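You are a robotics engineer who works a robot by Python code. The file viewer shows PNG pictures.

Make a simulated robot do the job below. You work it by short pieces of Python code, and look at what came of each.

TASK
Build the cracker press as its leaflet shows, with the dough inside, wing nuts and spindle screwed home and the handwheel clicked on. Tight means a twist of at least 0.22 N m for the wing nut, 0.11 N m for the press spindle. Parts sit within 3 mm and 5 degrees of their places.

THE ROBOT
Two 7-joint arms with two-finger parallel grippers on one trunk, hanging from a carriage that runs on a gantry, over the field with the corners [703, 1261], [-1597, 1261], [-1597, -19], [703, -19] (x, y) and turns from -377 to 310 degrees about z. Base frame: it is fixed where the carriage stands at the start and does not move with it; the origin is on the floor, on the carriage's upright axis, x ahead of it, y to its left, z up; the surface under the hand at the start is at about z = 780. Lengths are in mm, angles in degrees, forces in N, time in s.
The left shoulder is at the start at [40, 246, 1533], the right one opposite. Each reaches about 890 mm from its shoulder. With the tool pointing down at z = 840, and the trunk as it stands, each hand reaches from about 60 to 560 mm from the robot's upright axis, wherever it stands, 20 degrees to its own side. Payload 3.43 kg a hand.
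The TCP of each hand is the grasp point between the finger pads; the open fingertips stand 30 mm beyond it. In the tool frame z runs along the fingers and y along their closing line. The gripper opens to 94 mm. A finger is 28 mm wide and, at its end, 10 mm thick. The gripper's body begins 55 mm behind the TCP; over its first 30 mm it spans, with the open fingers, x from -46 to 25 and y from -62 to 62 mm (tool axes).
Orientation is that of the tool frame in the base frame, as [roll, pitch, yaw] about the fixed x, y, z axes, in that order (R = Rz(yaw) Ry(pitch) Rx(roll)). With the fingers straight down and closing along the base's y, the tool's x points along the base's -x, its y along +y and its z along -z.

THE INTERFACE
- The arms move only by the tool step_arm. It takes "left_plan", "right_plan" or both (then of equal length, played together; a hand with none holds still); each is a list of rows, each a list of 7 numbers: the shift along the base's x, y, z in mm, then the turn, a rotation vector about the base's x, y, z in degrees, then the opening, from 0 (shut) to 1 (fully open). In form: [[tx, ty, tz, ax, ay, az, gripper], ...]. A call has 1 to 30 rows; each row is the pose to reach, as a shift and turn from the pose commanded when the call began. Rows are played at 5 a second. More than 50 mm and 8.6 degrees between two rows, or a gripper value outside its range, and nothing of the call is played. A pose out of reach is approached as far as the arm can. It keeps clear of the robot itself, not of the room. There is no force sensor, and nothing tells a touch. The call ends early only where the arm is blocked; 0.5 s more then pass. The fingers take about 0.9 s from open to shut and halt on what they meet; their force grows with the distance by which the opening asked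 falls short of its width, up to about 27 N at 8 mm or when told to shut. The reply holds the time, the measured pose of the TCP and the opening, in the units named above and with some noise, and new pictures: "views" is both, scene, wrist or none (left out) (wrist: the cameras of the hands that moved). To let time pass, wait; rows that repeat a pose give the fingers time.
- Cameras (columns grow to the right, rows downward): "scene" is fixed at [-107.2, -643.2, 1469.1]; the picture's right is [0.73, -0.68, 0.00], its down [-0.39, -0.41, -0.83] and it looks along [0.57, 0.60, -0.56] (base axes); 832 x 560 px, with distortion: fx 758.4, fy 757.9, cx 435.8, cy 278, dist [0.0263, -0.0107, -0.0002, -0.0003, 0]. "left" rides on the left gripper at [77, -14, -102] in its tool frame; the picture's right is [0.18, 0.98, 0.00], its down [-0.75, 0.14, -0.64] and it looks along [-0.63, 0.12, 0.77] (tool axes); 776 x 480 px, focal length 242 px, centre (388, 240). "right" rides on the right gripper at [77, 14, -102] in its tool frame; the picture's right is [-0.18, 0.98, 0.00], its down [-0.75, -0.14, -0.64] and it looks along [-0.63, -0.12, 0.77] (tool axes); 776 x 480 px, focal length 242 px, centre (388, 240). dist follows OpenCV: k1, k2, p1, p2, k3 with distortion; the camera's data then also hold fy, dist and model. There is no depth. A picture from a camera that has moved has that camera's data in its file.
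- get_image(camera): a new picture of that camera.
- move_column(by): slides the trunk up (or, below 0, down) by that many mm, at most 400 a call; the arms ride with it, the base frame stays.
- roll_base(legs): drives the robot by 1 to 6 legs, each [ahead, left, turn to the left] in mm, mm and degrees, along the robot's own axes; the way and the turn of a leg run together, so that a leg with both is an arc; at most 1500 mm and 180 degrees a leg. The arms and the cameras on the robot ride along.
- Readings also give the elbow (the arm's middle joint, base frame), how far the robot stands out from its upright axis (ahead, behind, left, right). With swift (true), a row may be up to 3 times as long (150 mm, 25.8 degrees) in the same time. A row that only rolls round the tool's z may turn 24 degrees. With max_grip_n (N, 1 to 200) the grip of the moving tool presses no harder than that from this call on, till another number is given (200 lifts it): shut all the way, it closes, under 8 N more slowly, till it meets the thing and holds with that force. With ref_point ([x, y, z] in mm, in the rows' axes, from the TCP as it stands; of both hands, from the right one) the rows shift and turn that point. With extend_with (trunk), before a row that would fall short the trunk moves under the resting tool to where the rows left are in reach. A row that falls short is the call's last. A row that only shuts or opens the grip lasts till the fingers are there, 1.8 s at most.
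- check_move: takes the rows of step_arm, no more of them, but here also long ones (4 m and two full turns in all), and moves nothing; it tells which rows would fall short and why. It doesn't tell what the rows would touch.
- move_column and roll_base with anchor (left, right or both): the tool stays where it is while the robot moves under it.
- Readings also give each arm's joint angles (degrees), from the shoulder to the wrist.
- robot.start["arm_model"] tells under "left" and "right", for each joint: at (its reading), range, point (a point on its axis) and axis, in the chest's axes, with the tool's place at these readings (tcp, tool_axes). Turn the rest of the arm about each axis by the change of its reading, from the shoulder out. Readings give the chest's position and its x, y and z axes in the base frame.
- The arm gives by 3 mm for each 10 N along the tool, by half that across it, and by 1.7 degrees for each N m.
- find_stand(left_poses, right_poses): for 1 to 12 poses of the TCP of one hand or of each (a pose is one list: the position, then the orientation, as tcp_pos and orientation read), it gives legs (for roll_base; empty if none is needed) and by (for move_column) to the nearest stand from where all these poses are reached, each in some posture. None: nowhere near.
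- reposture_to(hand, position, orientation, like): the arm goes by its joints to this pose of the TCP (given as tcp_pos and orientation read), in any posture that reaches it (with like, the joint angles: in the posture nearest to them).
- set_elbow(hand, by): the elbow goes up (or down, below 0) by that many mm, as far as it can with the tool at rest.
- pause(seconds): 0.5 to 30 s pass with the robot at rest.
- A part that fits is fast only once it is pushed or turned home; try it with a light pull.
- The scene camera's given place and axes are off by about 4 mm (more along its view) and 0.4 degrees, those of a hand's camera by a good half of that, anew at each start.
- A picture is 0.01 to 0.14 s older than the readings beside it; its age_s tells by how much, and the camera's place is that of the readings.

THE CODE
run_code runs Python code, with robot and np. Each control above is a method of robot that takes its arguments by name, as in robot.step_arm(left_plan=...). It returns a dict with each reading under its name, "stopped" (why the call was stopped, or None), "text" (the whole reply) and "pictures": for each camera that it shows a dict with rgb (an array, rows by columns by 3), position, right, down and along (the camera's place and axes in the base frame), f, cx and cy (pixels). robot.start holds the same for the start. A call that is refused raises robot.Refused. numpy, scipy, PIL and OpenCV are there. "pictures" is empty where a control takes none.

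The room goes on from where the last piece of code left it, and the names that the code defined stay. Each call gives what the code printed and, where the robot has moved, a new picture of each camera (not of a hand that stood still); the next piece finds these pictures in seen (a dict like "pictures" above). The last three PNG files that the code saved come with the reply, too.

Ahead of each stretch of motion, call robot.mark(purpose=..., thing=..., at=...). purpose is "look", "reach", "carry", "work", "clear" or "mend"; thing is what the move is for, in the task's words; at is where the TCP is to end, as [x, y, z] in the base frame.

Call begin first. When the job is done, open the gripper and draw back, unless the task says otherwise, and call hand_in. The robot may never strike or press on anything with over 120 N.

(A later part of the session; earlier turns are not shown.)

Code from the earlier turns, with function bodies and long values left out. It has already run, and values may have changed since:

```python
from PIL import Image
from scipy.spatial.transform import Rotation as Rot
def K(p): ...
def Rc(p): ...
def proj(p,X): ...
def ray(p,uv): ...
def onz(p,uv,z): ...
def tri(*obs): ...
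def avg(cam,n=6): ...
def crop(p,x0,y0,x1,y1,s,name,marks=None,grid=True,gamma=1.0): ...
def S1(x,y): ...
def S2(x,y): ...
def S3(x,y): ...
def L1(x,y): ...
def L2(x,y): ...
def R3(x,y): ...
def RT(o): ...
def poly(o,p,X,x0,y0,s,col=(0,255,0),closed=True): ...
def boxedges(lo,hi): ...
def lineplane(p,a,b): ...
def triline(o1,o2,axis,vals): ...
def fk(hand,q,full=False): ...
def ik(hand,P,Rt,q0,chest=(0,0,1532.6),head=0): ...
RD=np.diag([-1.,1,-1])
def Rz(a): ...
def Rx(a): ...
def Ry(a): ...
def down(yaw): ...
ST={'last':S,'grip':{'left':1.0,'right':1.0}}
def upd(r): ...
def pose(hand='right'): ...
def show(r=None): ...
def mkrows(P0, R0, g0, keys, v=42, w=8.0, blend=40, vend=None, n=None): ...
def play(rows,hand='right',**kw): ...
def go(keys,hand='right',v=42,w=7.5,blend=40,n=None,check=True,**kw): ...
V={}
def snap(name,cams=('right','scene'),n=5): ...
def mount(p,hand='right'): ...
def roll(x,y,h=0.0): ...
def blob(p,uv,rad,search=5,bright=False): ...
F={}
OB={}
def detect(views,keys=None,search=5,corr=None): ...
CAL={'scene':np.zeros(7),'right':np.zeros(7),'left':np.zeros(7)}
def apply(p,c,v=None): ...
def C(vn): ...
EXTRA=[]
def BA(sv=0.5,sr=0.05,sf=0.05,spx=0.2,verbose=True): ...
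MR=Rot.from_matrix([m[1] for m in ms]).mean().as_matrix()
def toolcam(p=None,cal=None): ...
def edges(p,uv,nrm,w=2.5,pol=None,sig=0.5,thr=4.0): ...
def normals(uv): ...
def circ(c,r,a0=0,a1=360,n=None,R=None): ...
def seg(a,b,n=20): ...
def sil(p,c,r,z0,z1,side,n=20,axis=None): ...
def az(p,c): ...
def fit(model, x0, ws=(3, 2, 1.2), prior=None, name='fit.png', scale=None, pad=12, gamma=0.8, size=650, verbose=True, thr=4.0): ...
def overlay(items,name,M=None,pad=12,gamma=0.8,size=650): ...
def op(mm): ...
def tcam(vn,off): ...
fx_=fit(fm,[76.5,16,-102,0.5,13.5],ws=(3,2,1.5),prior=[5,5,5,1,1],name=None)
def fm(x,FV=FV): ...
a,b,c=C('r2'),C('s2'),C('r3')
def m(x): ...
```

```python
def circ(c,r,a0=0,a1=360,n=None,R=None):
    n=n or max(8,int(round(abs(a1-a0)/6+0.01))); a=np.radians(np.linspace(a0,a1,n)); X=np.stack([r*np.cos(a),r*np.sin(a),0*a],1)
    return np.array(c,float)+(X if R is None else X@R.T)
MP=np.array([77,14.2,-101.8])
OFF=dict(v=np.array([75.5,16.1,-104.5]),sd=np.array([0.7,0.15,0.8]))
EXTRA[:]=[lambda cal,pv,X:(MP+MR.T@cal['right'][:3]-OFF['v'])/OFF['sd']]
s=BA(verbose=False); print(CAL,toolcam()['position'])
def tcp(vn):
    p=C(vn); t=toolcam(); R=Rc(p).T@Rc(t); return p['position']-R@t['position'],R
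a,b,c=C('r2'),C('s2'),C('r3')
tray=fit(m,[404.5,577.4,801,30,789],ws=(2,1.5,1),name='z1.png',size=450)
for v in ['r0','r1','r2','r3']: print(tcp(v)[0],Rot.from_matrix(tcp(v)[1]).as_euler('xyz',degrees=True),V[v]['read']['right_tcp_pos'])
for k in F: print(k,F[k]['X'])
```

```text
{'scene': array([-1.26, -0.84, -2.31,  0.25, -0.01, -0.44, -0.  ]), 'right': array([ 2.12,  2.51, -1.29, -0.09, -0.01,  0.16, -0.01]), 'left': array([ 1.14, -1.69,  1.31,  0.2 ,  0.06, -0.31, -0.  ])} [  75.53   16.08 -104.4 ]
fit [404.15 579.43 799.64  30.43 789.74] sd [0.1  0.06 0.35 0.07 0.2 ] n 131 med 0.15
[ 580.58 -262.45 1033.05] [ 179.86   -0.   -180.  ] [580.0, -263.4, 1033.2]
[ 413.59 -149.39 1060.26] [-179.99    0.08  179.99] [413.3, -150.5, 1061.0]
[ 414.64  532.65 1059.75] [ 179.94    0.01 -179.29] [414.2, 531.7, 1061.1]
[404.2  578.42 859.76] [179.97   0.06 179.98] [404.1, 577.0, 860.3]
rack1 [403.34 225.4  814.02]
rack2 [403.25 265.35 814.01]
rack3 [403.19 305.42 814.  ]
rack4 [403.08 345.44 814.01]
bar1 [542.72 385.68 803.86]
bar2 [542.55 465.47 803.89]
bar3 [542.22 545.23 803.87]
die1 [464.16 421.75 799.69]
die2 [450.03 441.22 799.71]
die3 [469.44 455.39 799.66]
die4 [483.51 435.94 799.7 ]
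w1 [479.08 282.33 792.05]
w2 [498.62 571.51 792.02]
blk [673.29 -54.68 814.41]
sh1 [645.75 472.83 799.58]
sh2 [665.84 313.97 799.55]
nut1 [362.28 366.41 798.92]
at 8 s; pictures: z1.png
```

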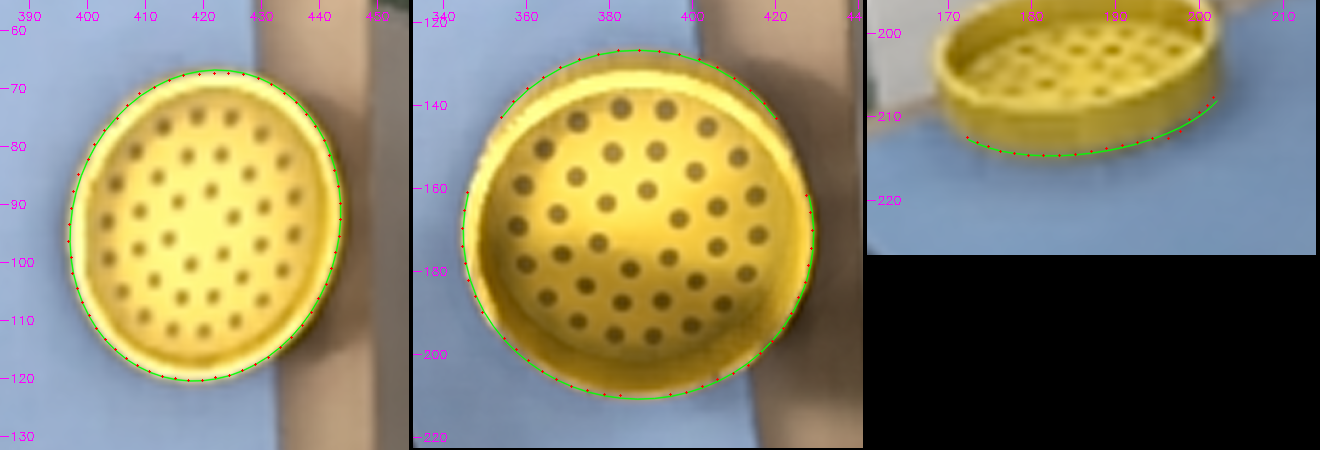

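```python
def pose(hand='right'):
    if hand=='left':
        r=ST['last']; return np.array(r['left_tcp_pos'],float),RT(r['left_orientation'])
    p=apply(robot.get_image(camera='right')['pictures']['right'],CAL['right']); t=toolcam(); R=Rc(p).T@Rc(t)
    return p['position']-R@t['position'],R
def eul(R): return Rot.from_matrix(R@RD.T).as_rotvec(degrees=True)
def where():
    P,R=pose(); print('TCP',P,'rot',eul(R)); return P,R
def grasp(P,R,g=0.0,v=30,via=(),**kw):
    P0,R0=pose(); rows=mkrows(P0,R0,ST['grip']['right'],list(via)+[(P,R,None)],v=v,w=7.5,blend=20)
    last=rows[-1].copy(); rows=np.vstack([rows,last]); last[6]=g; rows=np.vstack([rows,last])
    r=play(rows,**kw); show(r); where(); return r
r=grasp((404.1,579.4,824),RD,views='none')
snap('4')
crop(V['r4'],310,150,480,290,6,'z1.png')
```

```text
t 9.9 stopped None tcp [404.6, 578.5, 825.4] [-179.9, -0.1, 179.7] gap 58.5 q [7.8, -3.4, -20.7, 55.3, 1.2, -63.8, 20.7] base [1.3, 677.6, 0.8] chest [-0.7, 678.2, 1533.8]
TCP [403.95 579.04 824.24] rot [ 0.   -0.1  -0.12]
at 10 s; pictures: scene, right, z1.png
```

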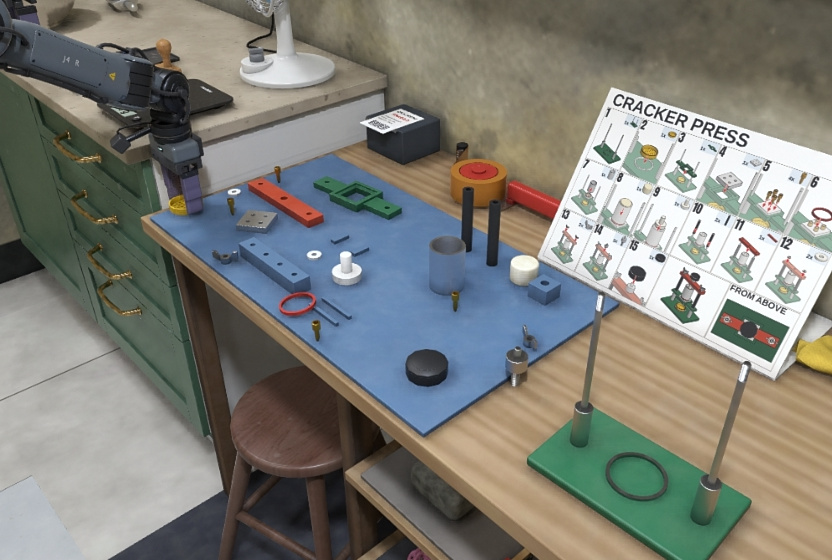

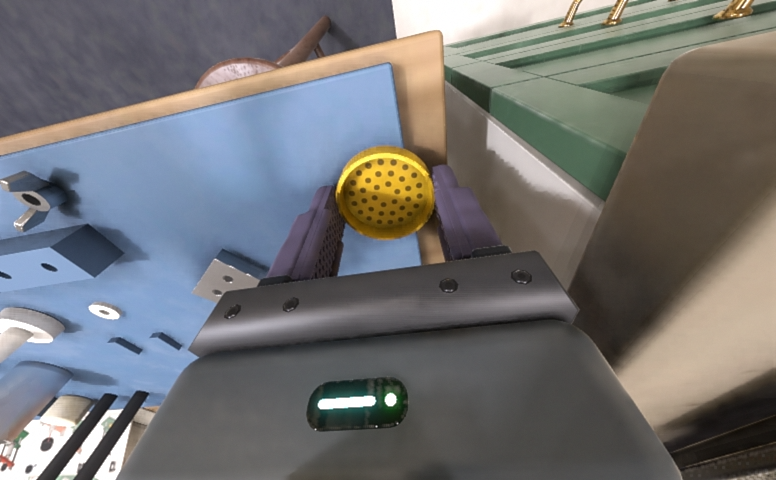

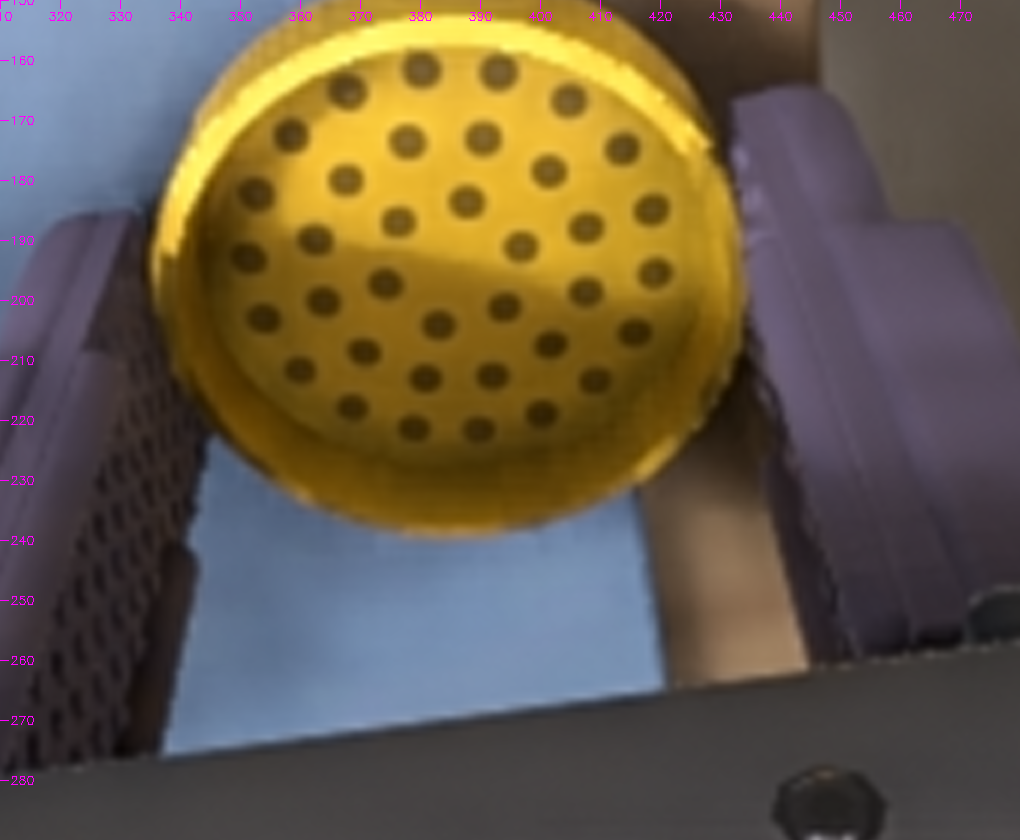

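```python
b=C('s0'); P,R=tcp('r0')
for d in (40,50,60,70,80): print(d,proj(b,P+[0.04*d,-d,190])[0])
print('knob outer face at',(560+820/5,10+328/5))
for d in (40,50,60,70,80): print(d,proj(b,P+[0.04*d,-d,130])[0],proj(b,P+[0,-d,160])[0])
print('cable low knee',(560+822/5,10+440/5),'cable end',(560+715/5,10+565/5))
b=C('s2');a1=C('r1');a0=C('r0')
def m(x):
    c1=[x[0],x[1]];c2=[x[2],x[3]]; out=[]
    for sd_ in (-1,1):
        out+=[(b,sil(b,c1,x[4],855,985,sd_,30)),(b,sil(b,c2,x[4],855,985,sd_,30)),(a1,sil(a1,c2,x[4],860,980,sd_,30)),(a1,sil(a1,c1,x[4],860,900,sd_,10)),(a0,sil(a0,c2,x[4],855,915,sd_,20))]
    return out
rods=fit(m,[466,-285.5,474,-445,4],ws=(3,2,1.2),name='z1.png',size=480)
print(np.hypot(rods[0]-rods[2],rods[1]-rods[3]),(rods[:2]+rods[2:4])/2,np.degrees(np.arctan2(rods[2]-rods[0],rods[1]-rods[3])))
```

```text
40 [716.65  76.06]
50 [726.34  78.56]
60 [736.19  81.09]
70 [746.2   83.67]
80 [756.37  86.29]
knob outer face at (724.0, 75.6)
40 [703.79 134.17] [709.21 106.19]
50 [712.95 137.  ] [718.41 108.97]
60 [722.25 139.88] [727.77 111.8 ]
70 [731.69 142.8 ] [737.29 114.68]
80 [741.29 145.77] [746.97 117.6 ]
cable low knee (724.4, 98.0) cable end (703.0, 123.0)
fit [ 466.07 -285.8   473.79 -445.59    3.85] sd [0.19 0.12 0.03 0.04 0.02] n 233 med 0.09
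159.97813510597882 [ 469.93 -365.7 ] 2.7666428074061282
at 10 s; pictures: z1.png
```

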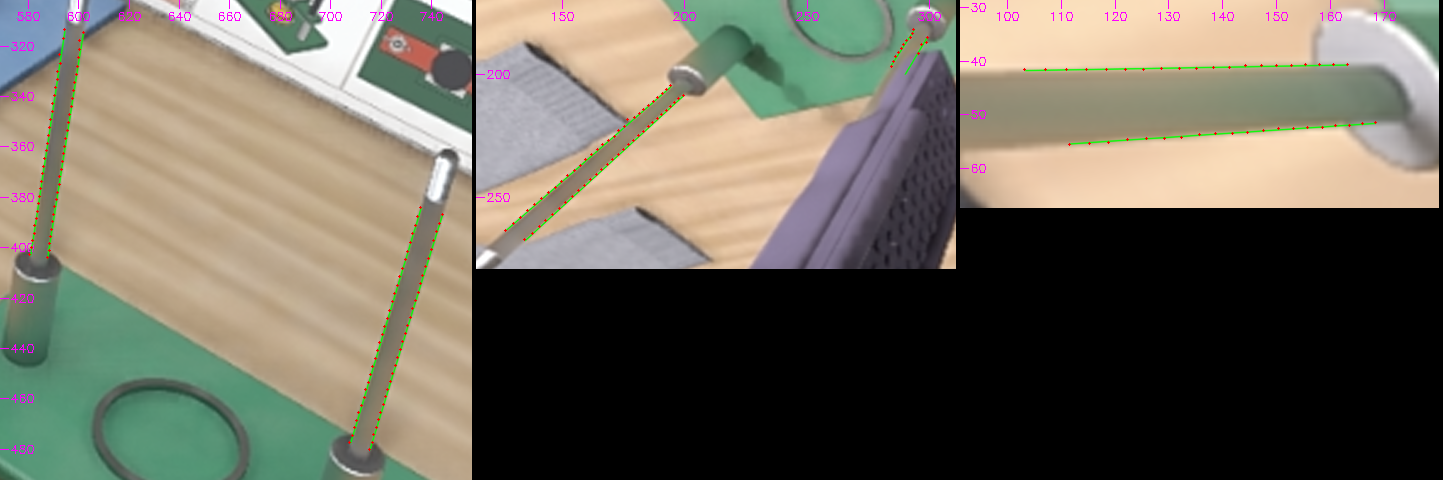

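```python
PC=np.array([469.93,-365.7]); PA=2.77
robot.mark(purpose='carry',thing='yellow cracker tray',at=[470,-366,830])
go([((404,577,880),RD,None),((360,480,925),RD,None)],views='none'); print(ST['chk'])
snap('5',('right',))
roll(30,0); where()
snap('6')
```

```text
t 11.5 stopped None tcp [360.7, 479.2, 925.1] [-180.0, 0.0, 179.8] gap 58.5 q [-10.4, 2.1, -7.3, 92.8, -5.3, -82.2, 13.7] base [1.3, 677.6, 0.8] chest [-0.8, 678.2, 1533.8]
every row is in reach
t 15.5 stopped None tcp [383.6, -205.0, 924.7] [-179.9, -0.1, 179.4] gap 58.5 q [-10.3, 2.2, -7.4, 92.8, -5.3, -82.2, 13.8] base [23.5, -2.0, 0.2] chest [24.7, -5.2, 1533.4]
TCP [ 382.81 -204.86  925.32] rot [-0.11 -0.07 -0.42]
at 15 s; pictures: scene, right, left
```

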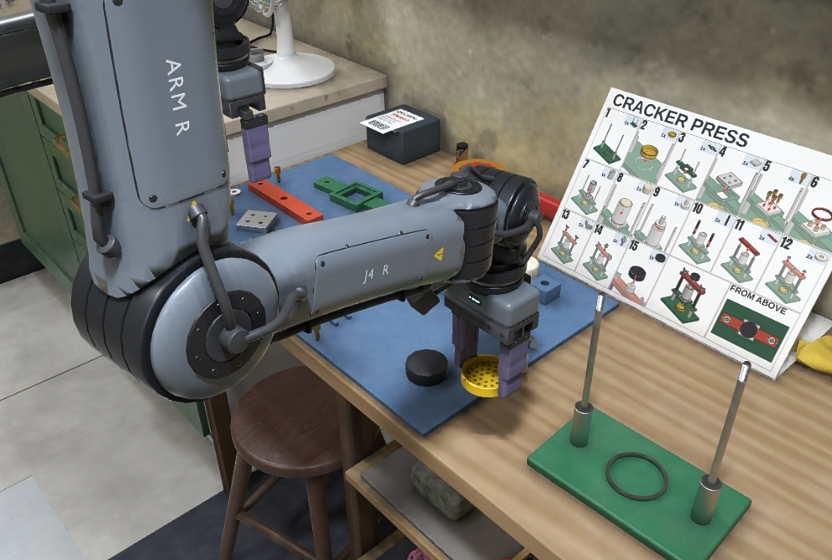

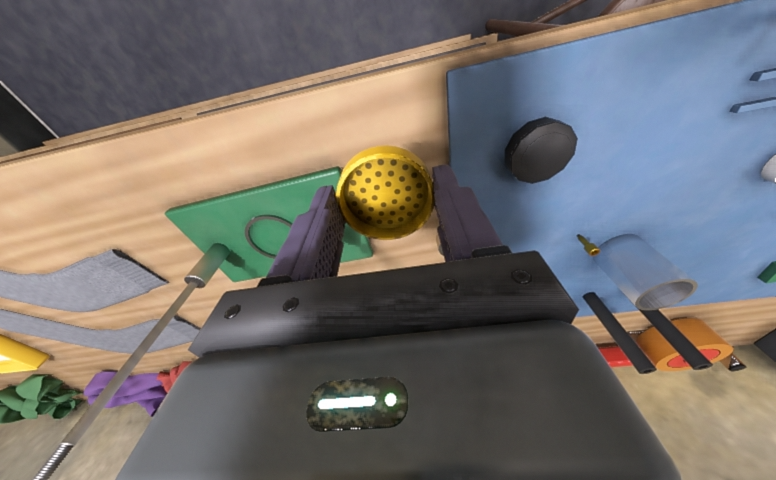

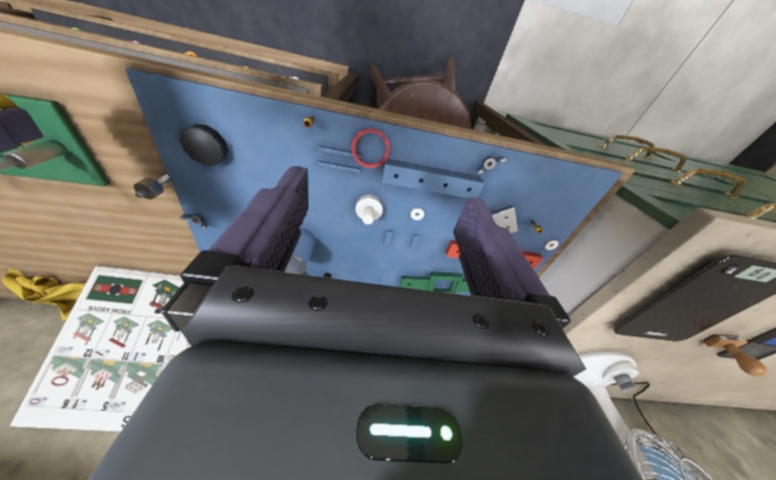

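```python
RP=down(PA)
go([((385,-369,895),RP,None),((469.9,-365.7,870),RP,None),((469.9,-365.7,847),RP,None)],blend=[35,15],views='none'); print(ST['chk']); where()
snap('7')
crop(V['r7'],300,110,480,270,6,'z1.png'); crop(V['s7'],560,330,740,540,6,'z2.png')
```

```text
t 17.6 stopped None tcp [470.0, -367.1, 847.3] [179.9, 0.1, -177.3] gap 58.5 q [11.5, 7.7, 11.2, 53.4, -13.1, -65.6, -3.0] base [23.5, -2.3, 0.2] chest [24.7, -5.4, 1533.4]
every row is in reach
TCP [ 470.61 -365.68  846.55] rot [ 0.19 -0.06  2.8 ]
at 18 s; pictures: scene, right, z1.png, z2.png
```

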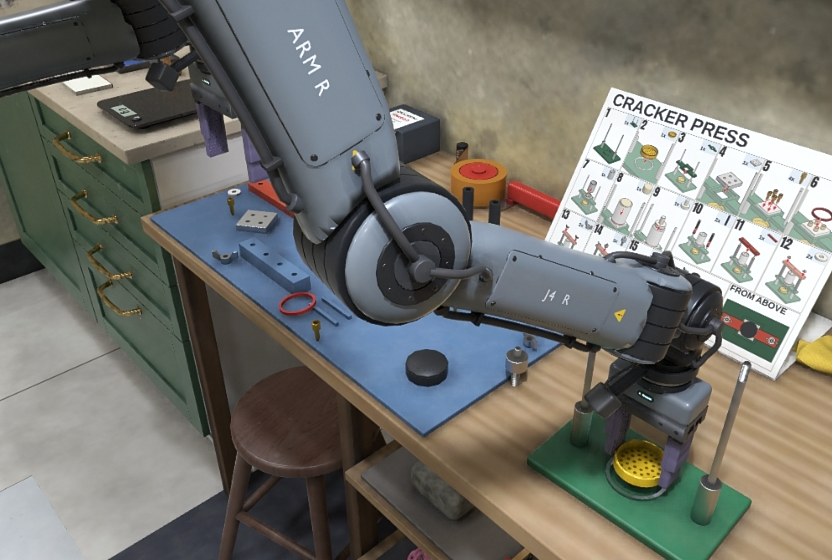

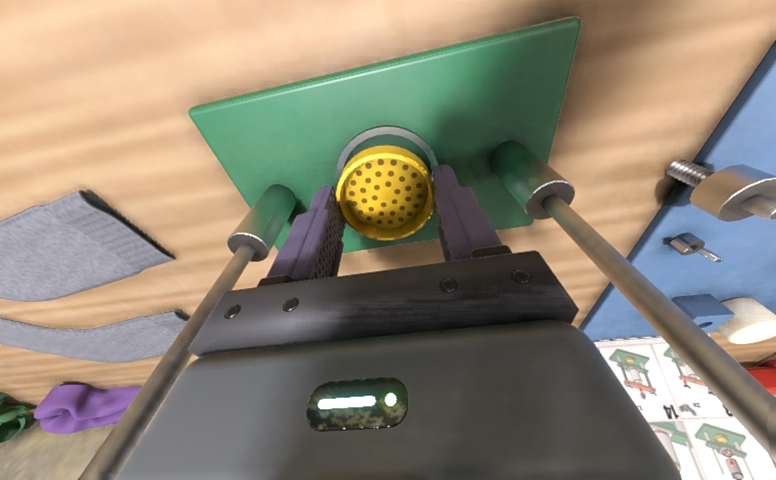

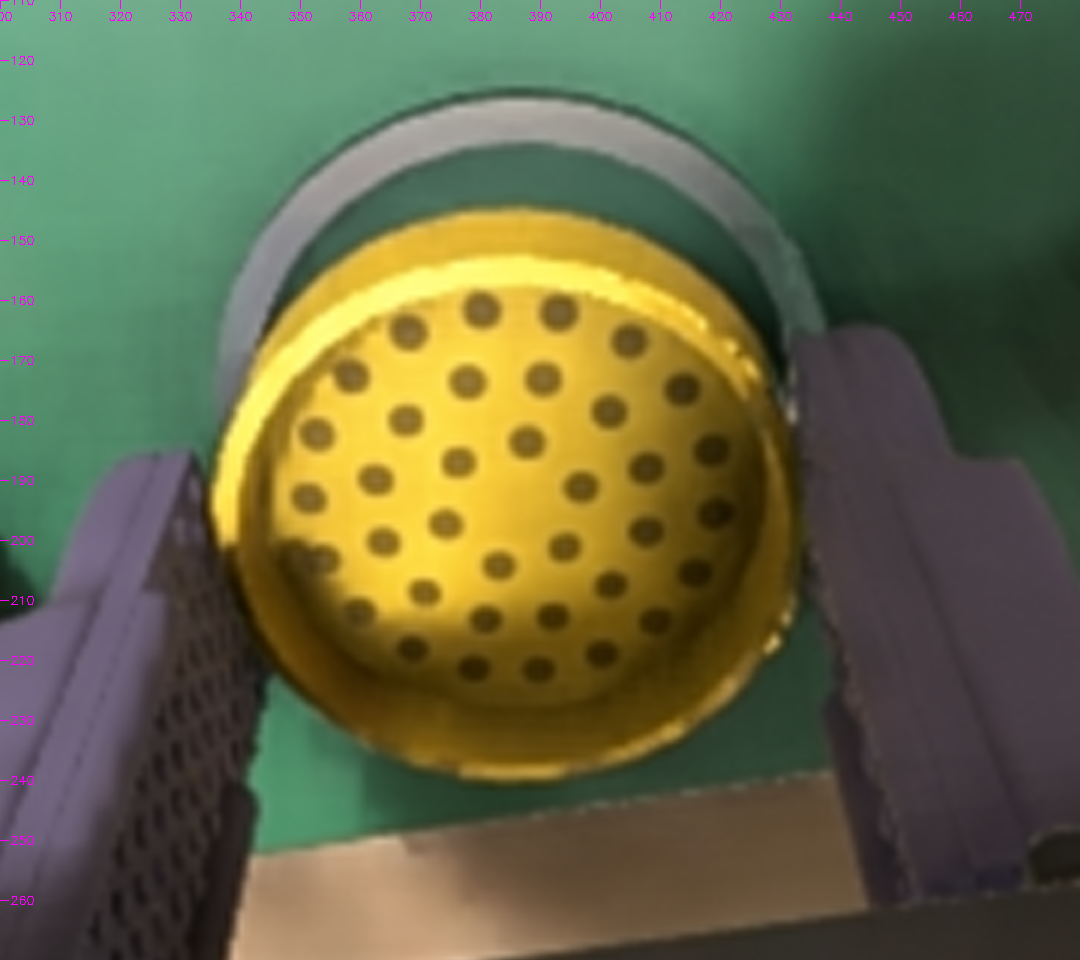

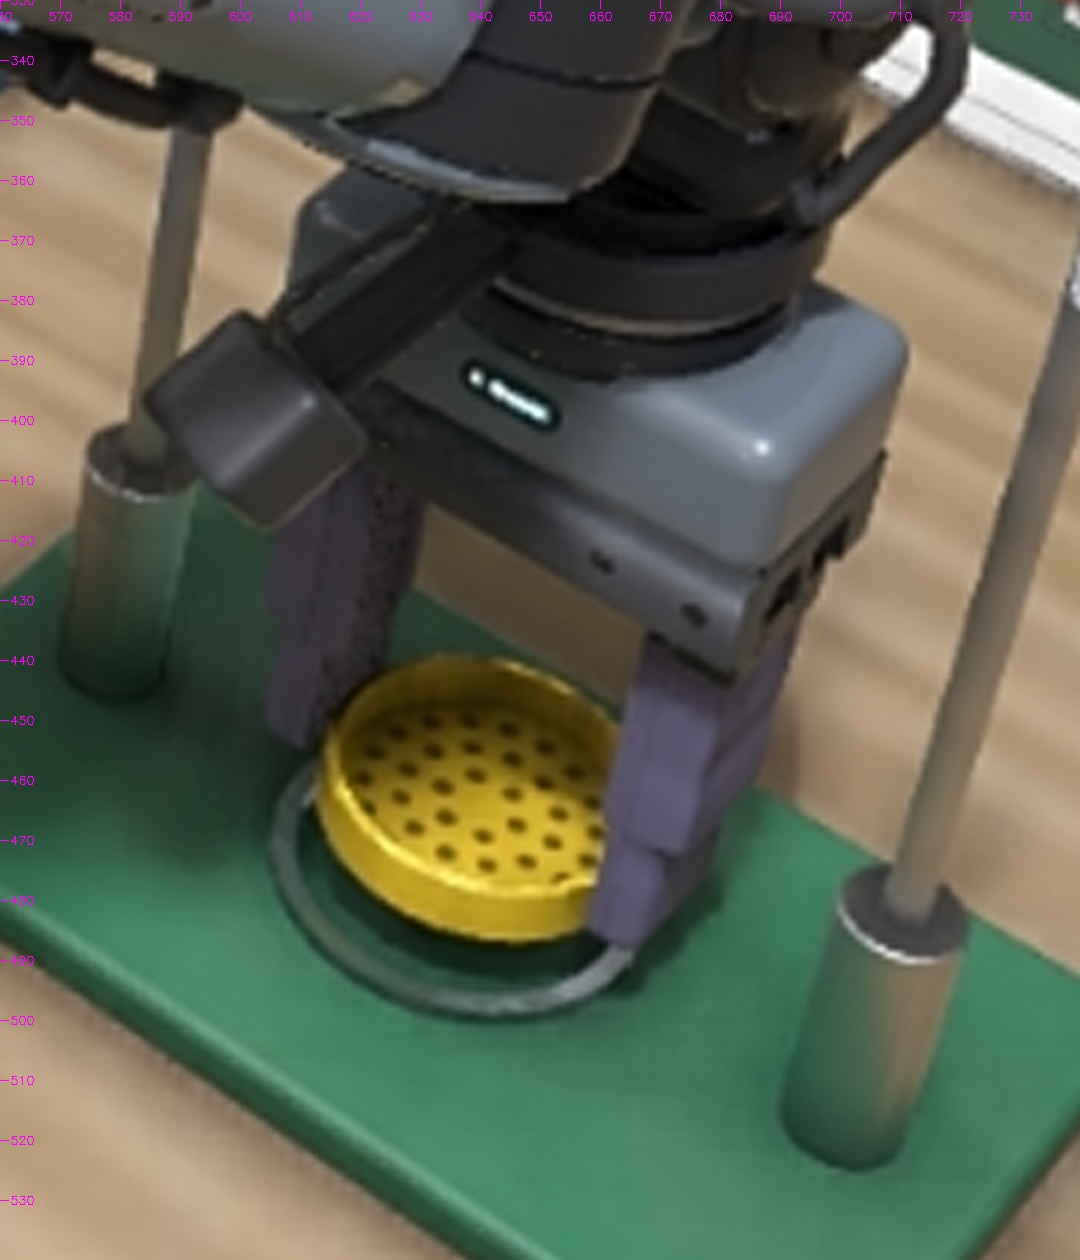

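```python
def vpoint(vn,key,model,X,extra=(),ws=(2.5,1.5,1.0),prior=None):
    # fit x,y (z fixed) of a feature in one view, store the projected centre as an observation
    p=C(vn)
    x=fit(lambda x:model(p,np.array([x[0],x[1],X[2]]),x[2:]),[X[0],X[1],*extra],ws=ws,name=None,verbose=False,prior=prior)
    OB[(vn,key)]=proj(p,[x[0],x[1],X[2]])[0]; F.setdefault(key,dict(X=np.array(X,float),rad=None)); print(vn,key,x)
    return model(p,np.array([x[0],x[1],X[2]]),x[2:])
def collar(p,c,e):
    A=az(p,c); return [(p,circ(c,10,A-75,A+75)),(p,sil(p,c,10,-25,-3,1,10)),(p,sil(p,c,10,-25,-3,-1,10)),(p,sil(p,c,4,10,30,1,10)),(p,sil(p,c,4,10,30,-1,10))]
a,b=C('r7'),C('s2')
def m(x):
    out=[]
    for p in (a,b):
        for c in ([x[0],x[1],x[4]],[x[2],x[3],x[4]]):
            A=az(p,c); out+=[(p,circ(c,x[5],A-75,A+75)),(p,sil(p,c,x[5],-25,-3,1,10)),(p,sil(p,c,x[5],-25,-3,-1,10)),(p,sil(p,c,4,12,40,1,10)),(p,sil(p,c,4,12,40,-1,10))]
    return out
col=fit(m,[466.07,-285.8,473.79,-445.59,846,10],name='z1.png',size=680)
def m(x):
    c=[x[0],x[1],x[2]]; A=az(b,c); B=az(a,c)
    return [(b,circ(c,x[3],A+95,A+265)),(b,circ(c,x[4],A-85,A+85)),(a,circ(c,x[3],B-75,B+75)),(a,circ(c,x[4],B-50,B+50))]
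ring=fit(m,[470,-365.7,797.7,35,31],ws=(2,1.5,1),name=None)
b7=C('s7')
def m(x):
    c=[x[0],x[1],x[2]]; c0=[x[0],x[1],x[4]]; A=az(b7,c); B=az(a,c)
    return [(a,circ(c,x[3],B+110,B+250)),(a,circ(c0,x[3],B-50,B+50)),(b7,circ(c0,x[3],A-70,A+35)),(b7,circ(c,x[3],A+140,A+240)),(a,circ(c,x[3],B-40,B+40))]
tr=fit(m,[470.6,-365.7,823,30,812],ws=(2.5,1.5,1),name='z2.png',size=600)
```

```text
fit [ 468.65 -284.15  474.76 -445.36  848.44   10.88] sd [0.13 0.09 0.07 0.06 0.11 0.06] n 194 med 0.20
fit [ 470.19 -365.56  797.68   34.97   30.75] sd [0.17 0.1  0.26 0.1  0.1 ] n 73 med 0.10
fit [ 470.03 -365.35  824.07   29.88  812.02] sd [0.23 0.07 0.39 0.11 0.33] n 75 med 0.14
at 18 s; pictures: z1.png, z2.png
```

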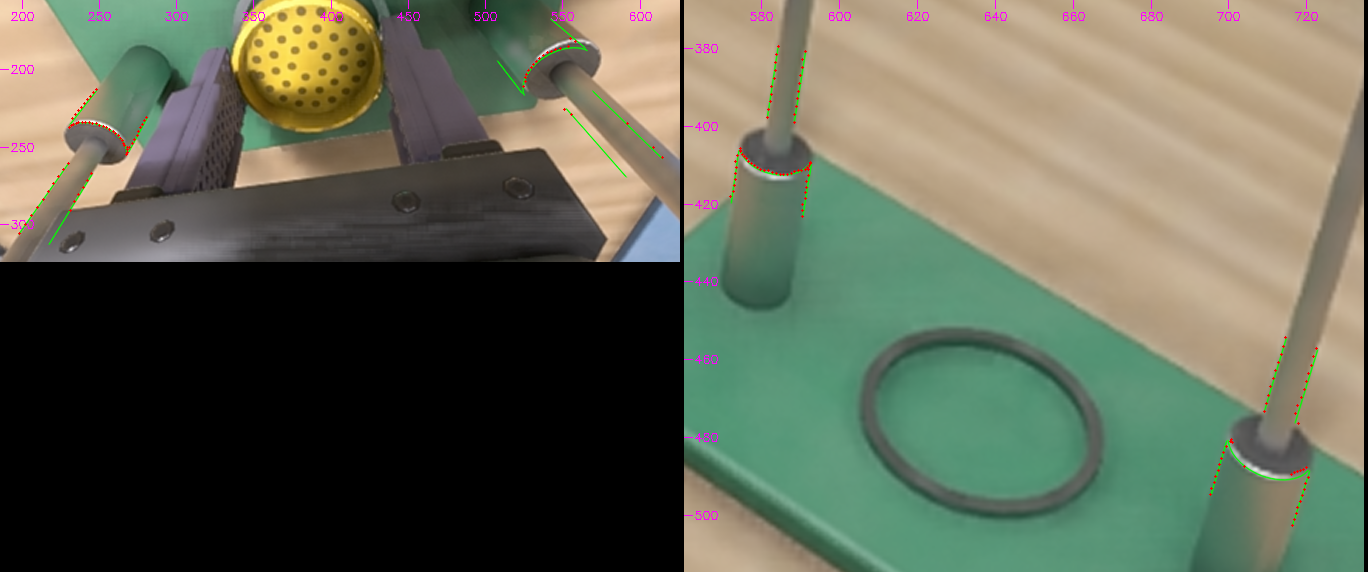

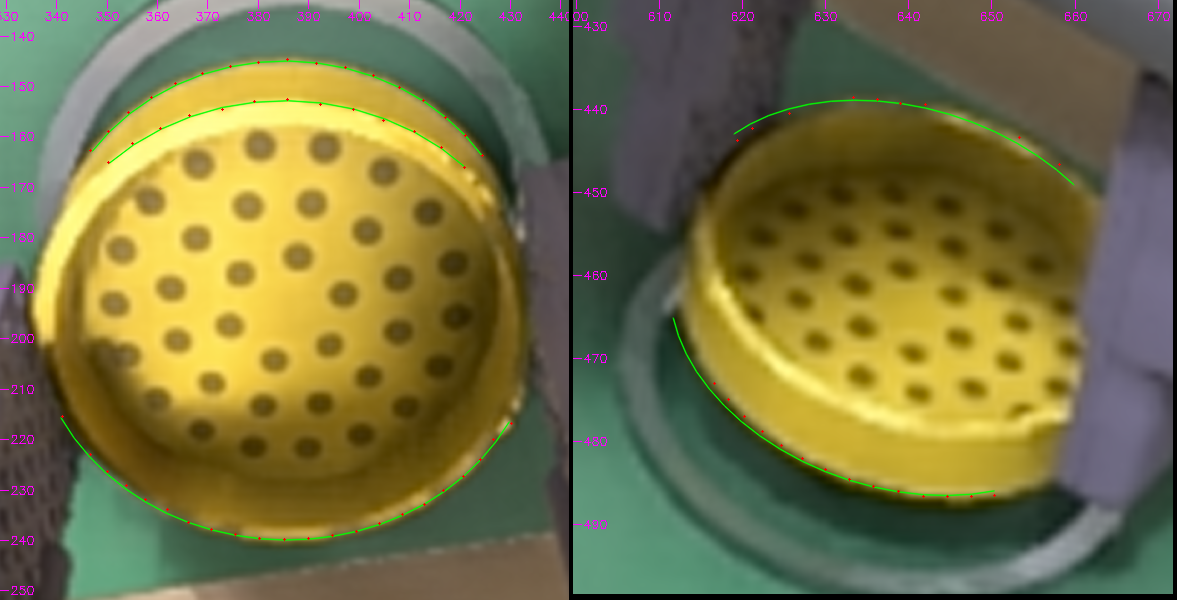

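```python
def rel(d,rot=(0,0,0),g=None,n=None,v=12,hold=0,**kw):
    g0=ST['grip']['right']; P0,R0=np.zeros(3),np.eye(3)
    rows=mkrows(P0,R0,g0,[(np.array(d,float),Rot.from_rotvec(rot,degrees=True).as_matrix(),g)],v=v,w=7.5,n=n)
    if hold: rows=np.vstack([rows]+[rows[-1]]*hold)
    kw.setdefault('views','none')
    r=play(rows,**kw); show(r); return where()
rel((0.1,-0.2,-17.2),n=4)
snap('8')
a=C('r8'); b7=C('s8')
def m(x):
    c=[x[0],x[1],x[2]]; A=az(b7,c); B=az(a,c)
    return [(a,circ(c,30,B+110,B+250)),(b7,circ(c,30,A+140,A+240)),(a,circ(c,30,B-40,B+40))]
tr=fit(m,[470.1,-365.6,807.5],ws=(2,1.5,1),name='z2.png',size=600,pad=20)
```

```text
t 18.9 stopped None tcp [471.4, -367.3, 831.6] [-180.0, 0.1, -177.3] gap 58.5 q [13.4, 8.2, 9.9, 48.1, -11.8, -62.2, -3.5] base [23.4, -2.2, 0.2] chest [24.7, -5.2, 1533.5]
TCP [ 471.89 -365.31  831.53] rot [ 0.08 -0.11  2.77]
fit [ 467.49 -365.83  811.8 ] sd [0.26 0.16 0.32] n 29 med 0.16
at 19 s; pictures: scene, right, z2.png
```

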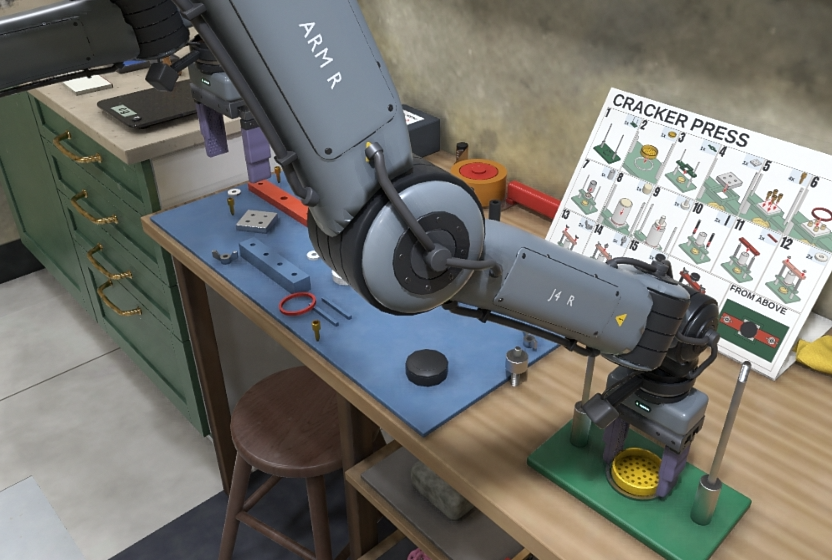

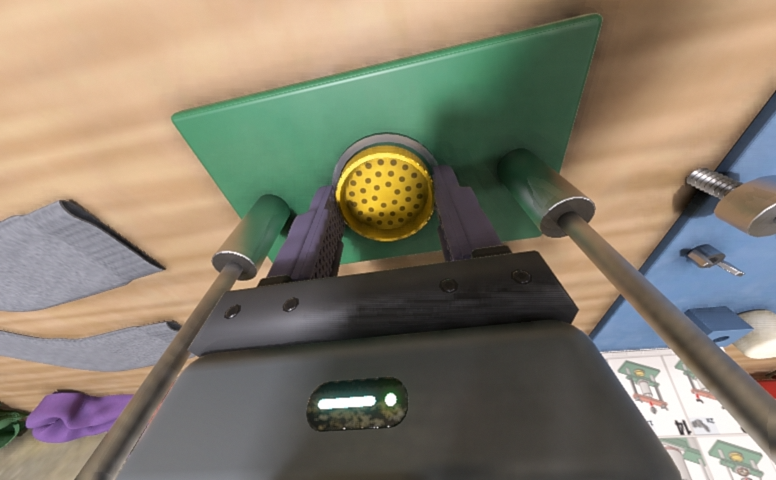

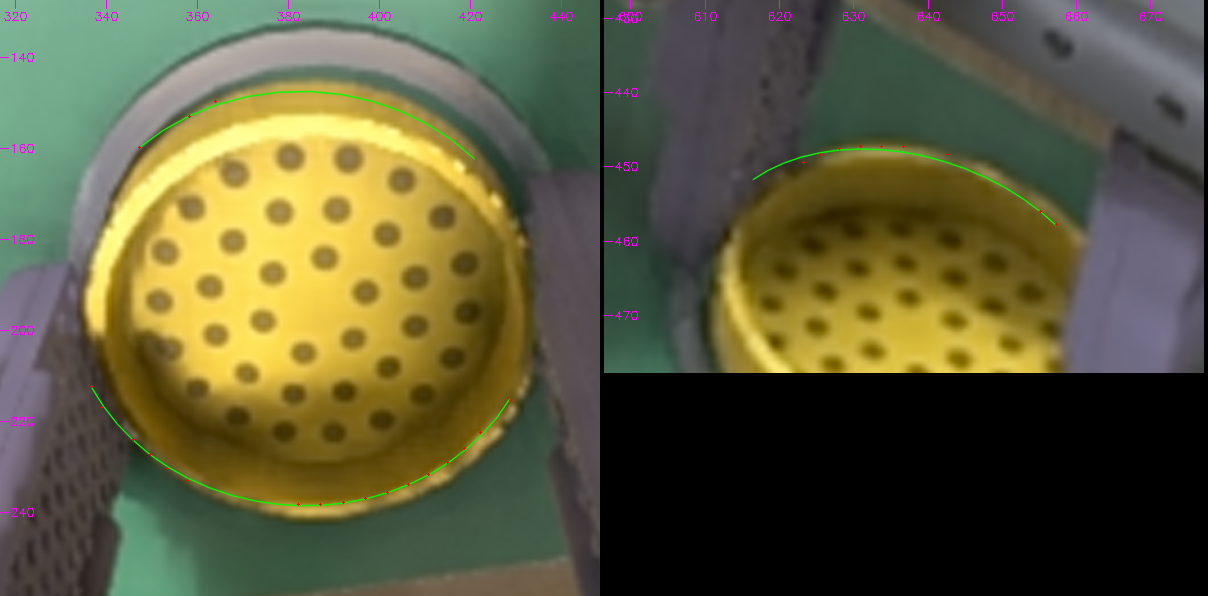

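```python
rel((-1.4,-0.3,0.3),n=2)
snap('9')
o1=crop(V['r9'],320,120,450,250,5,None); o2=crop(V['s9'],595,430,685,511.25,8,None)
Image.fromarray(np.hstack([o1,o2])).save('z1.png')
```

```text
t 19.4 stopped None tcp [468.7, -366.7, 828.7] [179.8, 0.1, -177.3] gap 58.5 q [13.3, 8.2, 10.2, 47.8, -12.1, -61.9, -3.6] base [23.5, -2.3, 0.2] chest [24.7, -5.4, 1533.3]
TCP [ 470.   -364.72  829.44] rot [ 0.27 -0.07  2.74]
at 19 s; pictures: scene, z1.png
```

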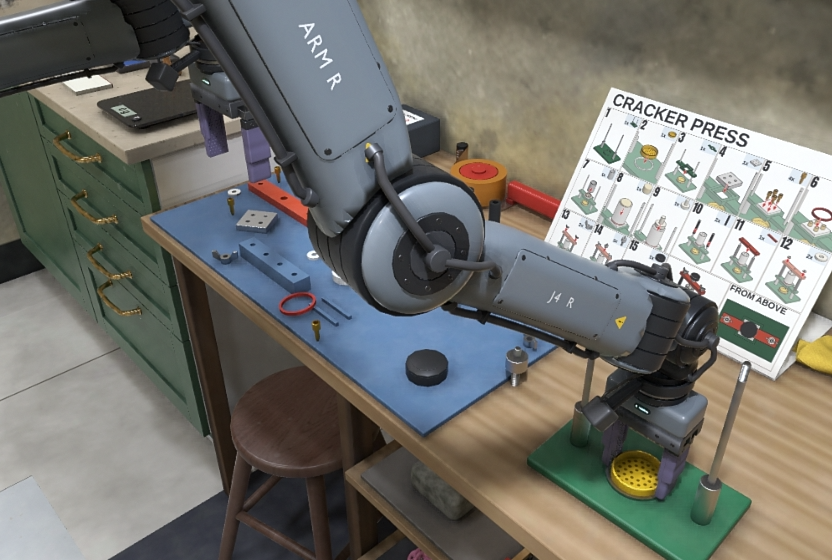

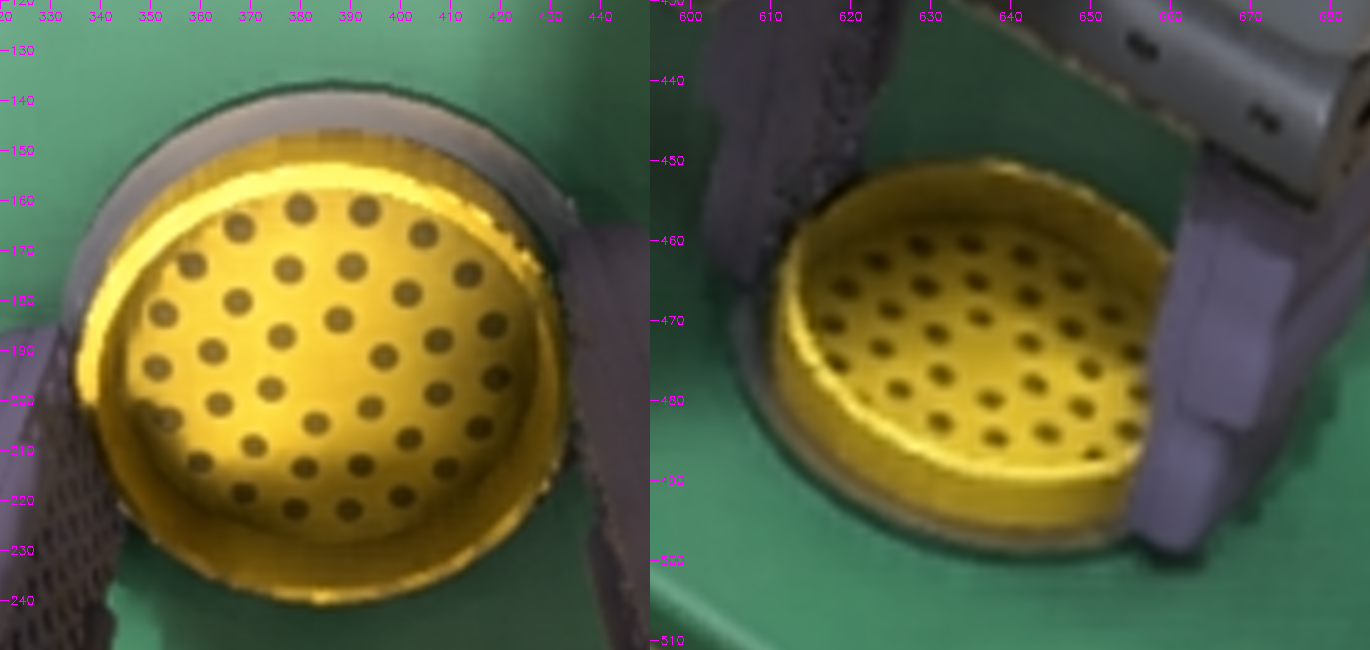

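```python
def release(g,keys,blend=30,v=42,dwell=1,**kw):
    P0,R0=pose(); rows=mkrows(P0,R0,g,keys,v=v,w=7.5,blend=blend)
    first=np.array([[0,0,0,0,0,0,g]]*dwell,float)
    rows=np.vstack([first,rows]); c=robot.check_move(right_plan=np.round(rows,4).tolist())['text']
    assert 'every row' in c,c
    kw.setdefault('views','none'); r=play(rows,**kw); show(r); return where()
robot.mark(purpose='clear',thing='yellow cracker tray',at=[385,-366,900])
release(op(72),[((470,-365,880),RP,None),((380,-369,905),RP,None),((385,-230,930),down(5),op(80)),((435,-135,935),down(7.2),op(80))],blend=[15,35,40])
snap('10')
robot.mark(purpose='reach',thing='green shelf',at=[656,393,830])
roll(236,520); where()
snap('11')
crop(V['r11'],220,130,560,290,4,'z1.png')
```

```text
t 22.7 stopped None tcp [434.4, -137.4, 935.0] [-179.6, -0.3, -172.7] gap 79.6 q [0.5, 0.7, -16.9, 83.6, -5.3, -84.2, 15.3] base [23.5, -2.3, 0.2] chest [24.9, -5.4, 1533.4]
TCP [ 434.41 -135.64  934.09] rot [-0.33  0.34  7.29]
t 26.1 stopped None tcp [643.7, 381.2, 936.0] [-179.7, -0.4, -172.8] gap 79.6 q [0.4, 0.7, -16.8, 83.7, -5.4, -84.2, 15.2] base [232.8, 514.0, 0.0] chest [233.6, 513.8, 1533.8]
TCP [642.14 383.74 934.78] rot [-0.23  0.26  7.28]
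at 26 s; pictures: scene, right, left, z1.png
```

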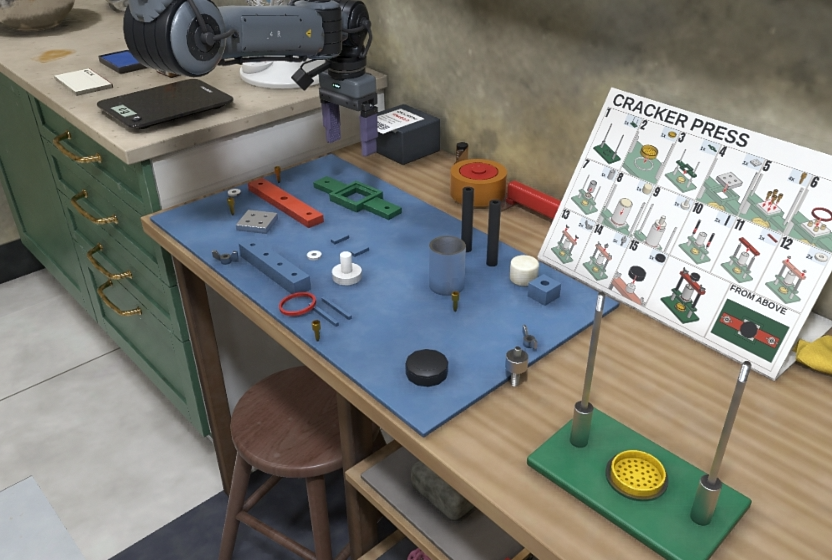

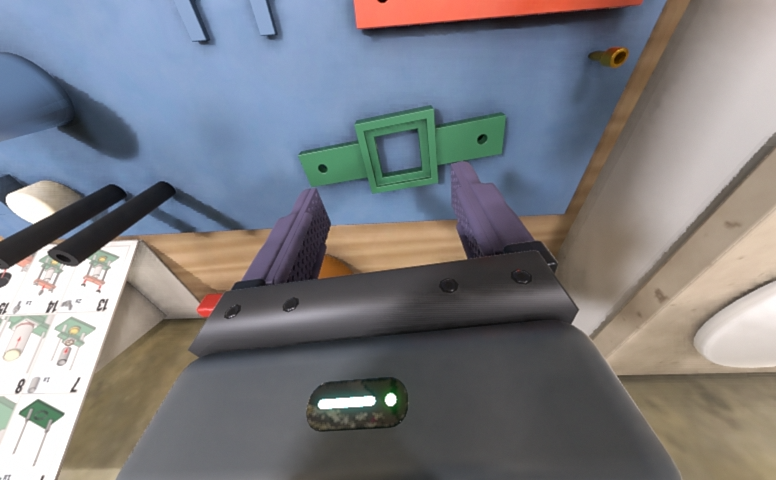

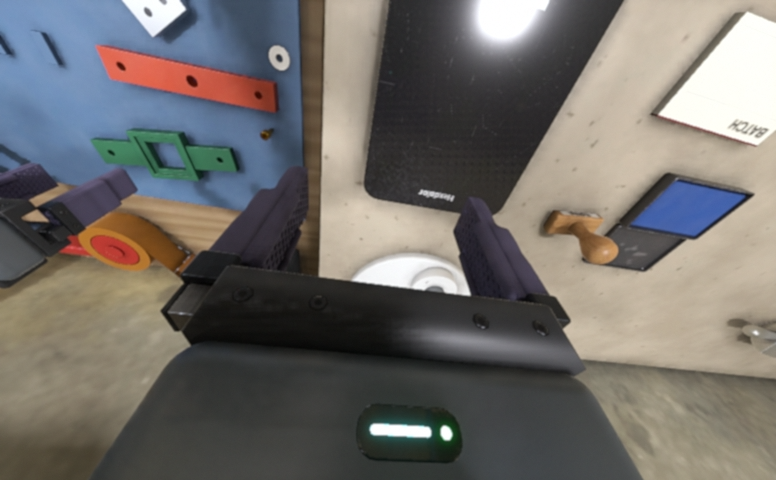

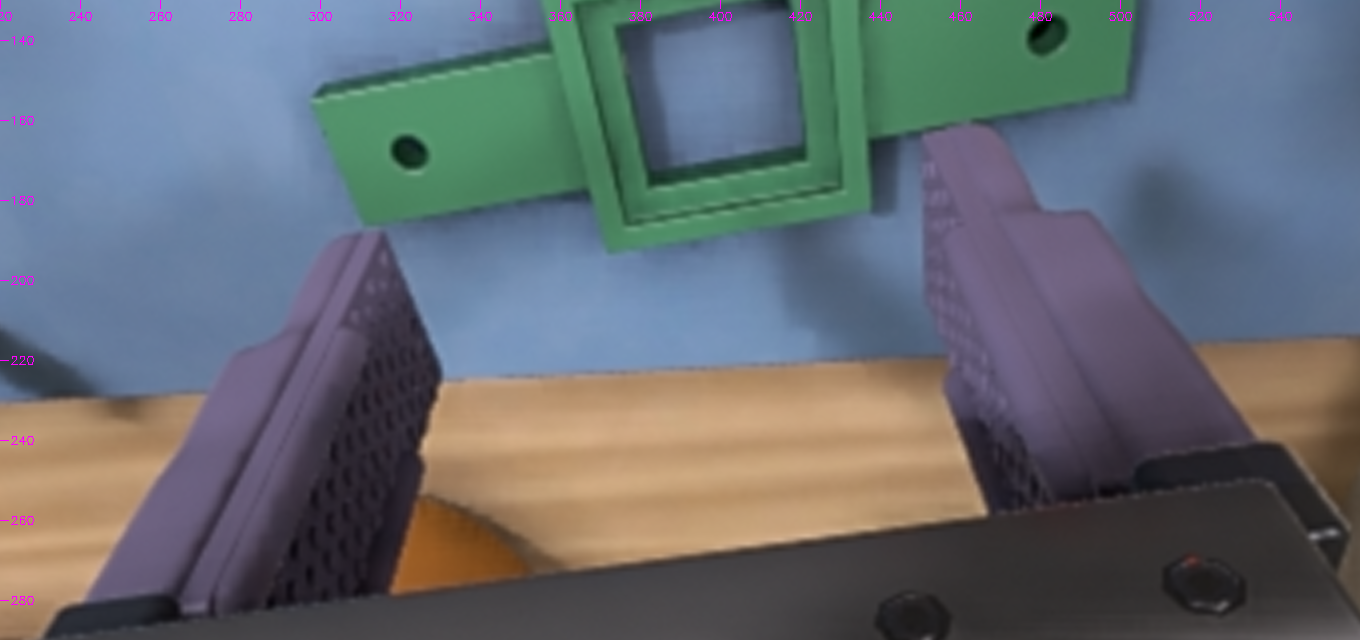

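```python
a,b=C('r11'),C('s11')
def T2(c,yaw): 
    R=Rz(yaw); return lambda X:np.array(X,float)@R.T+np.array(c,float)
def rect(hx,hy,z,sides='NSEW',f=0.8,n=16):
    d={'F':seg([hx,-hy*f,z],[hx,hy*f,z],n),'N':seg([-hx,-hy*f,z],[-hx,hy*f,z],n),'L':seg([-hx*f,hy,z],[hx*f,hy,z],n),'R':seg([-hx*f,-hy,z],[hx*f,-hy,z],n)}
    return [d[s] for s in sides]
def m(x):
    cx,cy,yaw,za,zf,hw,hl,hf,hp,hwin,rh=x; T=T2([cx,cy,0],yaw); out=[]
    for p in (a,b):
        for sy in (-1,1):
            out+=[(p,T(circ([0,80*sy,za],rh,n=24))),(p,T(seg([hw,sy*48,za],[hw,sy*92,za]))),(p,T(seg([-hw,sy*48,za],[-hw,sy*92,za])))]
        out+=[(p,T(seg([-12,hl,za],[12,hl,za],8)))]
        out+=[(p,T(e)) for e in rect(hf,hf,zf,'FNLR')]
    out+=[(a,T(seg([-12,-hl,za],[12,-hl,za],8)))]
    out+=[(a,T(e)) for e in rect(hp,hp,zf,'NLR')]+[(b,T(e)) for e in rect(hp,hp,zf,'FL')]
    out+=[(a,T(e)) for e in rect(hwin,hwin,za,'NFLR')]
    return out
for uv,z in [((220+314/4,130+98/4),799.6),((220+365/4,130+226/4),799.6),((220+1128/4,130+93/4),799.6),((220+609/4,130+252/4),803.6),((220+870/4,130+208/4),803.6),((220+627/4,130+226/4),803.6),((220+650/4,130+188/4),799.6),((220+410/4,130+152/4),799.6)]:
    print((onz(a,uv,z)-[655.8,393.4,0])@Rz(7.2))
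sh=fit(m,[655.8,393.4,7.2,799.6,803.6,18,100,37,31,21,4.7],ws=(2,1.5,1),name='z1.png',size=680)
```

```text
[-18.99 -96.8  799.6 ]
[ 16.54 -97.81 799.6 ]
[ 17.06 102.32 799.6 ]
[ 34.39 -33.47 803.6 ]
[ 34.35  37.26 803.6 ]
[ 27.67 -26.96 803.6 ]
[ 19.96 -19.19 799.6 ]
[ -1.22 -78.24 799.6 ]
fit [654.41 394.83   7.11 799.94 803.78  17.86  99.8   35.81  29.17  21.19   4.55] sd [0.05 0.04 0.03 0.11 0.16 0.05 0.11 0.05 0.06 0.06 0.05] n 519 med 0.17
at 26 s; pictures: z1.png
```

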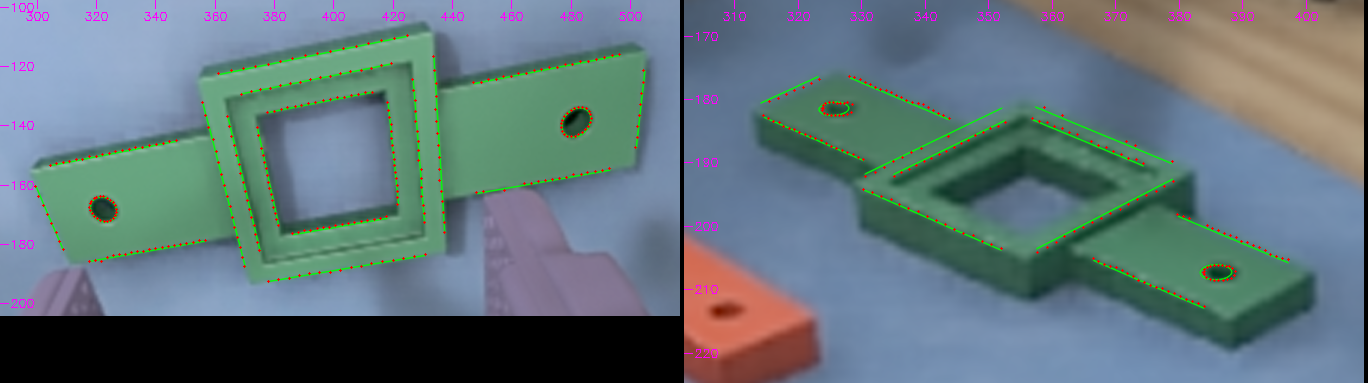

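```python
def pressitems(p,x,kind):
    cx,cy,yaw,zc,rc,zb,bx,by=x[:8]; T=T2([cx,cy,0],yaw); out=[]
    for sy in (-1,1):
        c=T([0,80*sy,zc]); A=az(p,c)
        if kind in('near','scene') or (kind=='B' and sy<0):
            out+=[(p,circ(c,rc,A-60,A+60,14)),(p,sil(p,c,rc,-35,-3,1,10)),(p,sil(p,c,rc,-35,-3,-1,10)),(p,circ([c[0],c[1],zb],rc,A-60,A+60,10))]
            z0,z1=(12,135) if kind!='near' else ((9,14) if sy<0 else (12,35))
            if kind=='B': z1=70
            out+=[(p,sil(p,c,4,z0,z1,1,16)),(p,sil(p,c,4,z0,z1,-1,16))]
    return out
ims=[]
x=[469.93,-365.7,2.77,845.7,11,795.7,65,110]
overlay(pressitems(C('r7'),x,'near')+pressitems(C('r9'),x,'near'),'z1.png',size=690)
a=C('r7')
for uv in [(189,109),(579,17)]: print((onz(a,uv,795)-[469.93,-365.7,0])@Rz(2.77))
crop(V['r7'],480,130,640,290,7,'z2.png')
```

```text
[ -64.78 -102.43  795.  ]
[-64.84 106.78 795.  ]
at 26 s; pictures: z1.png, z2.png
```

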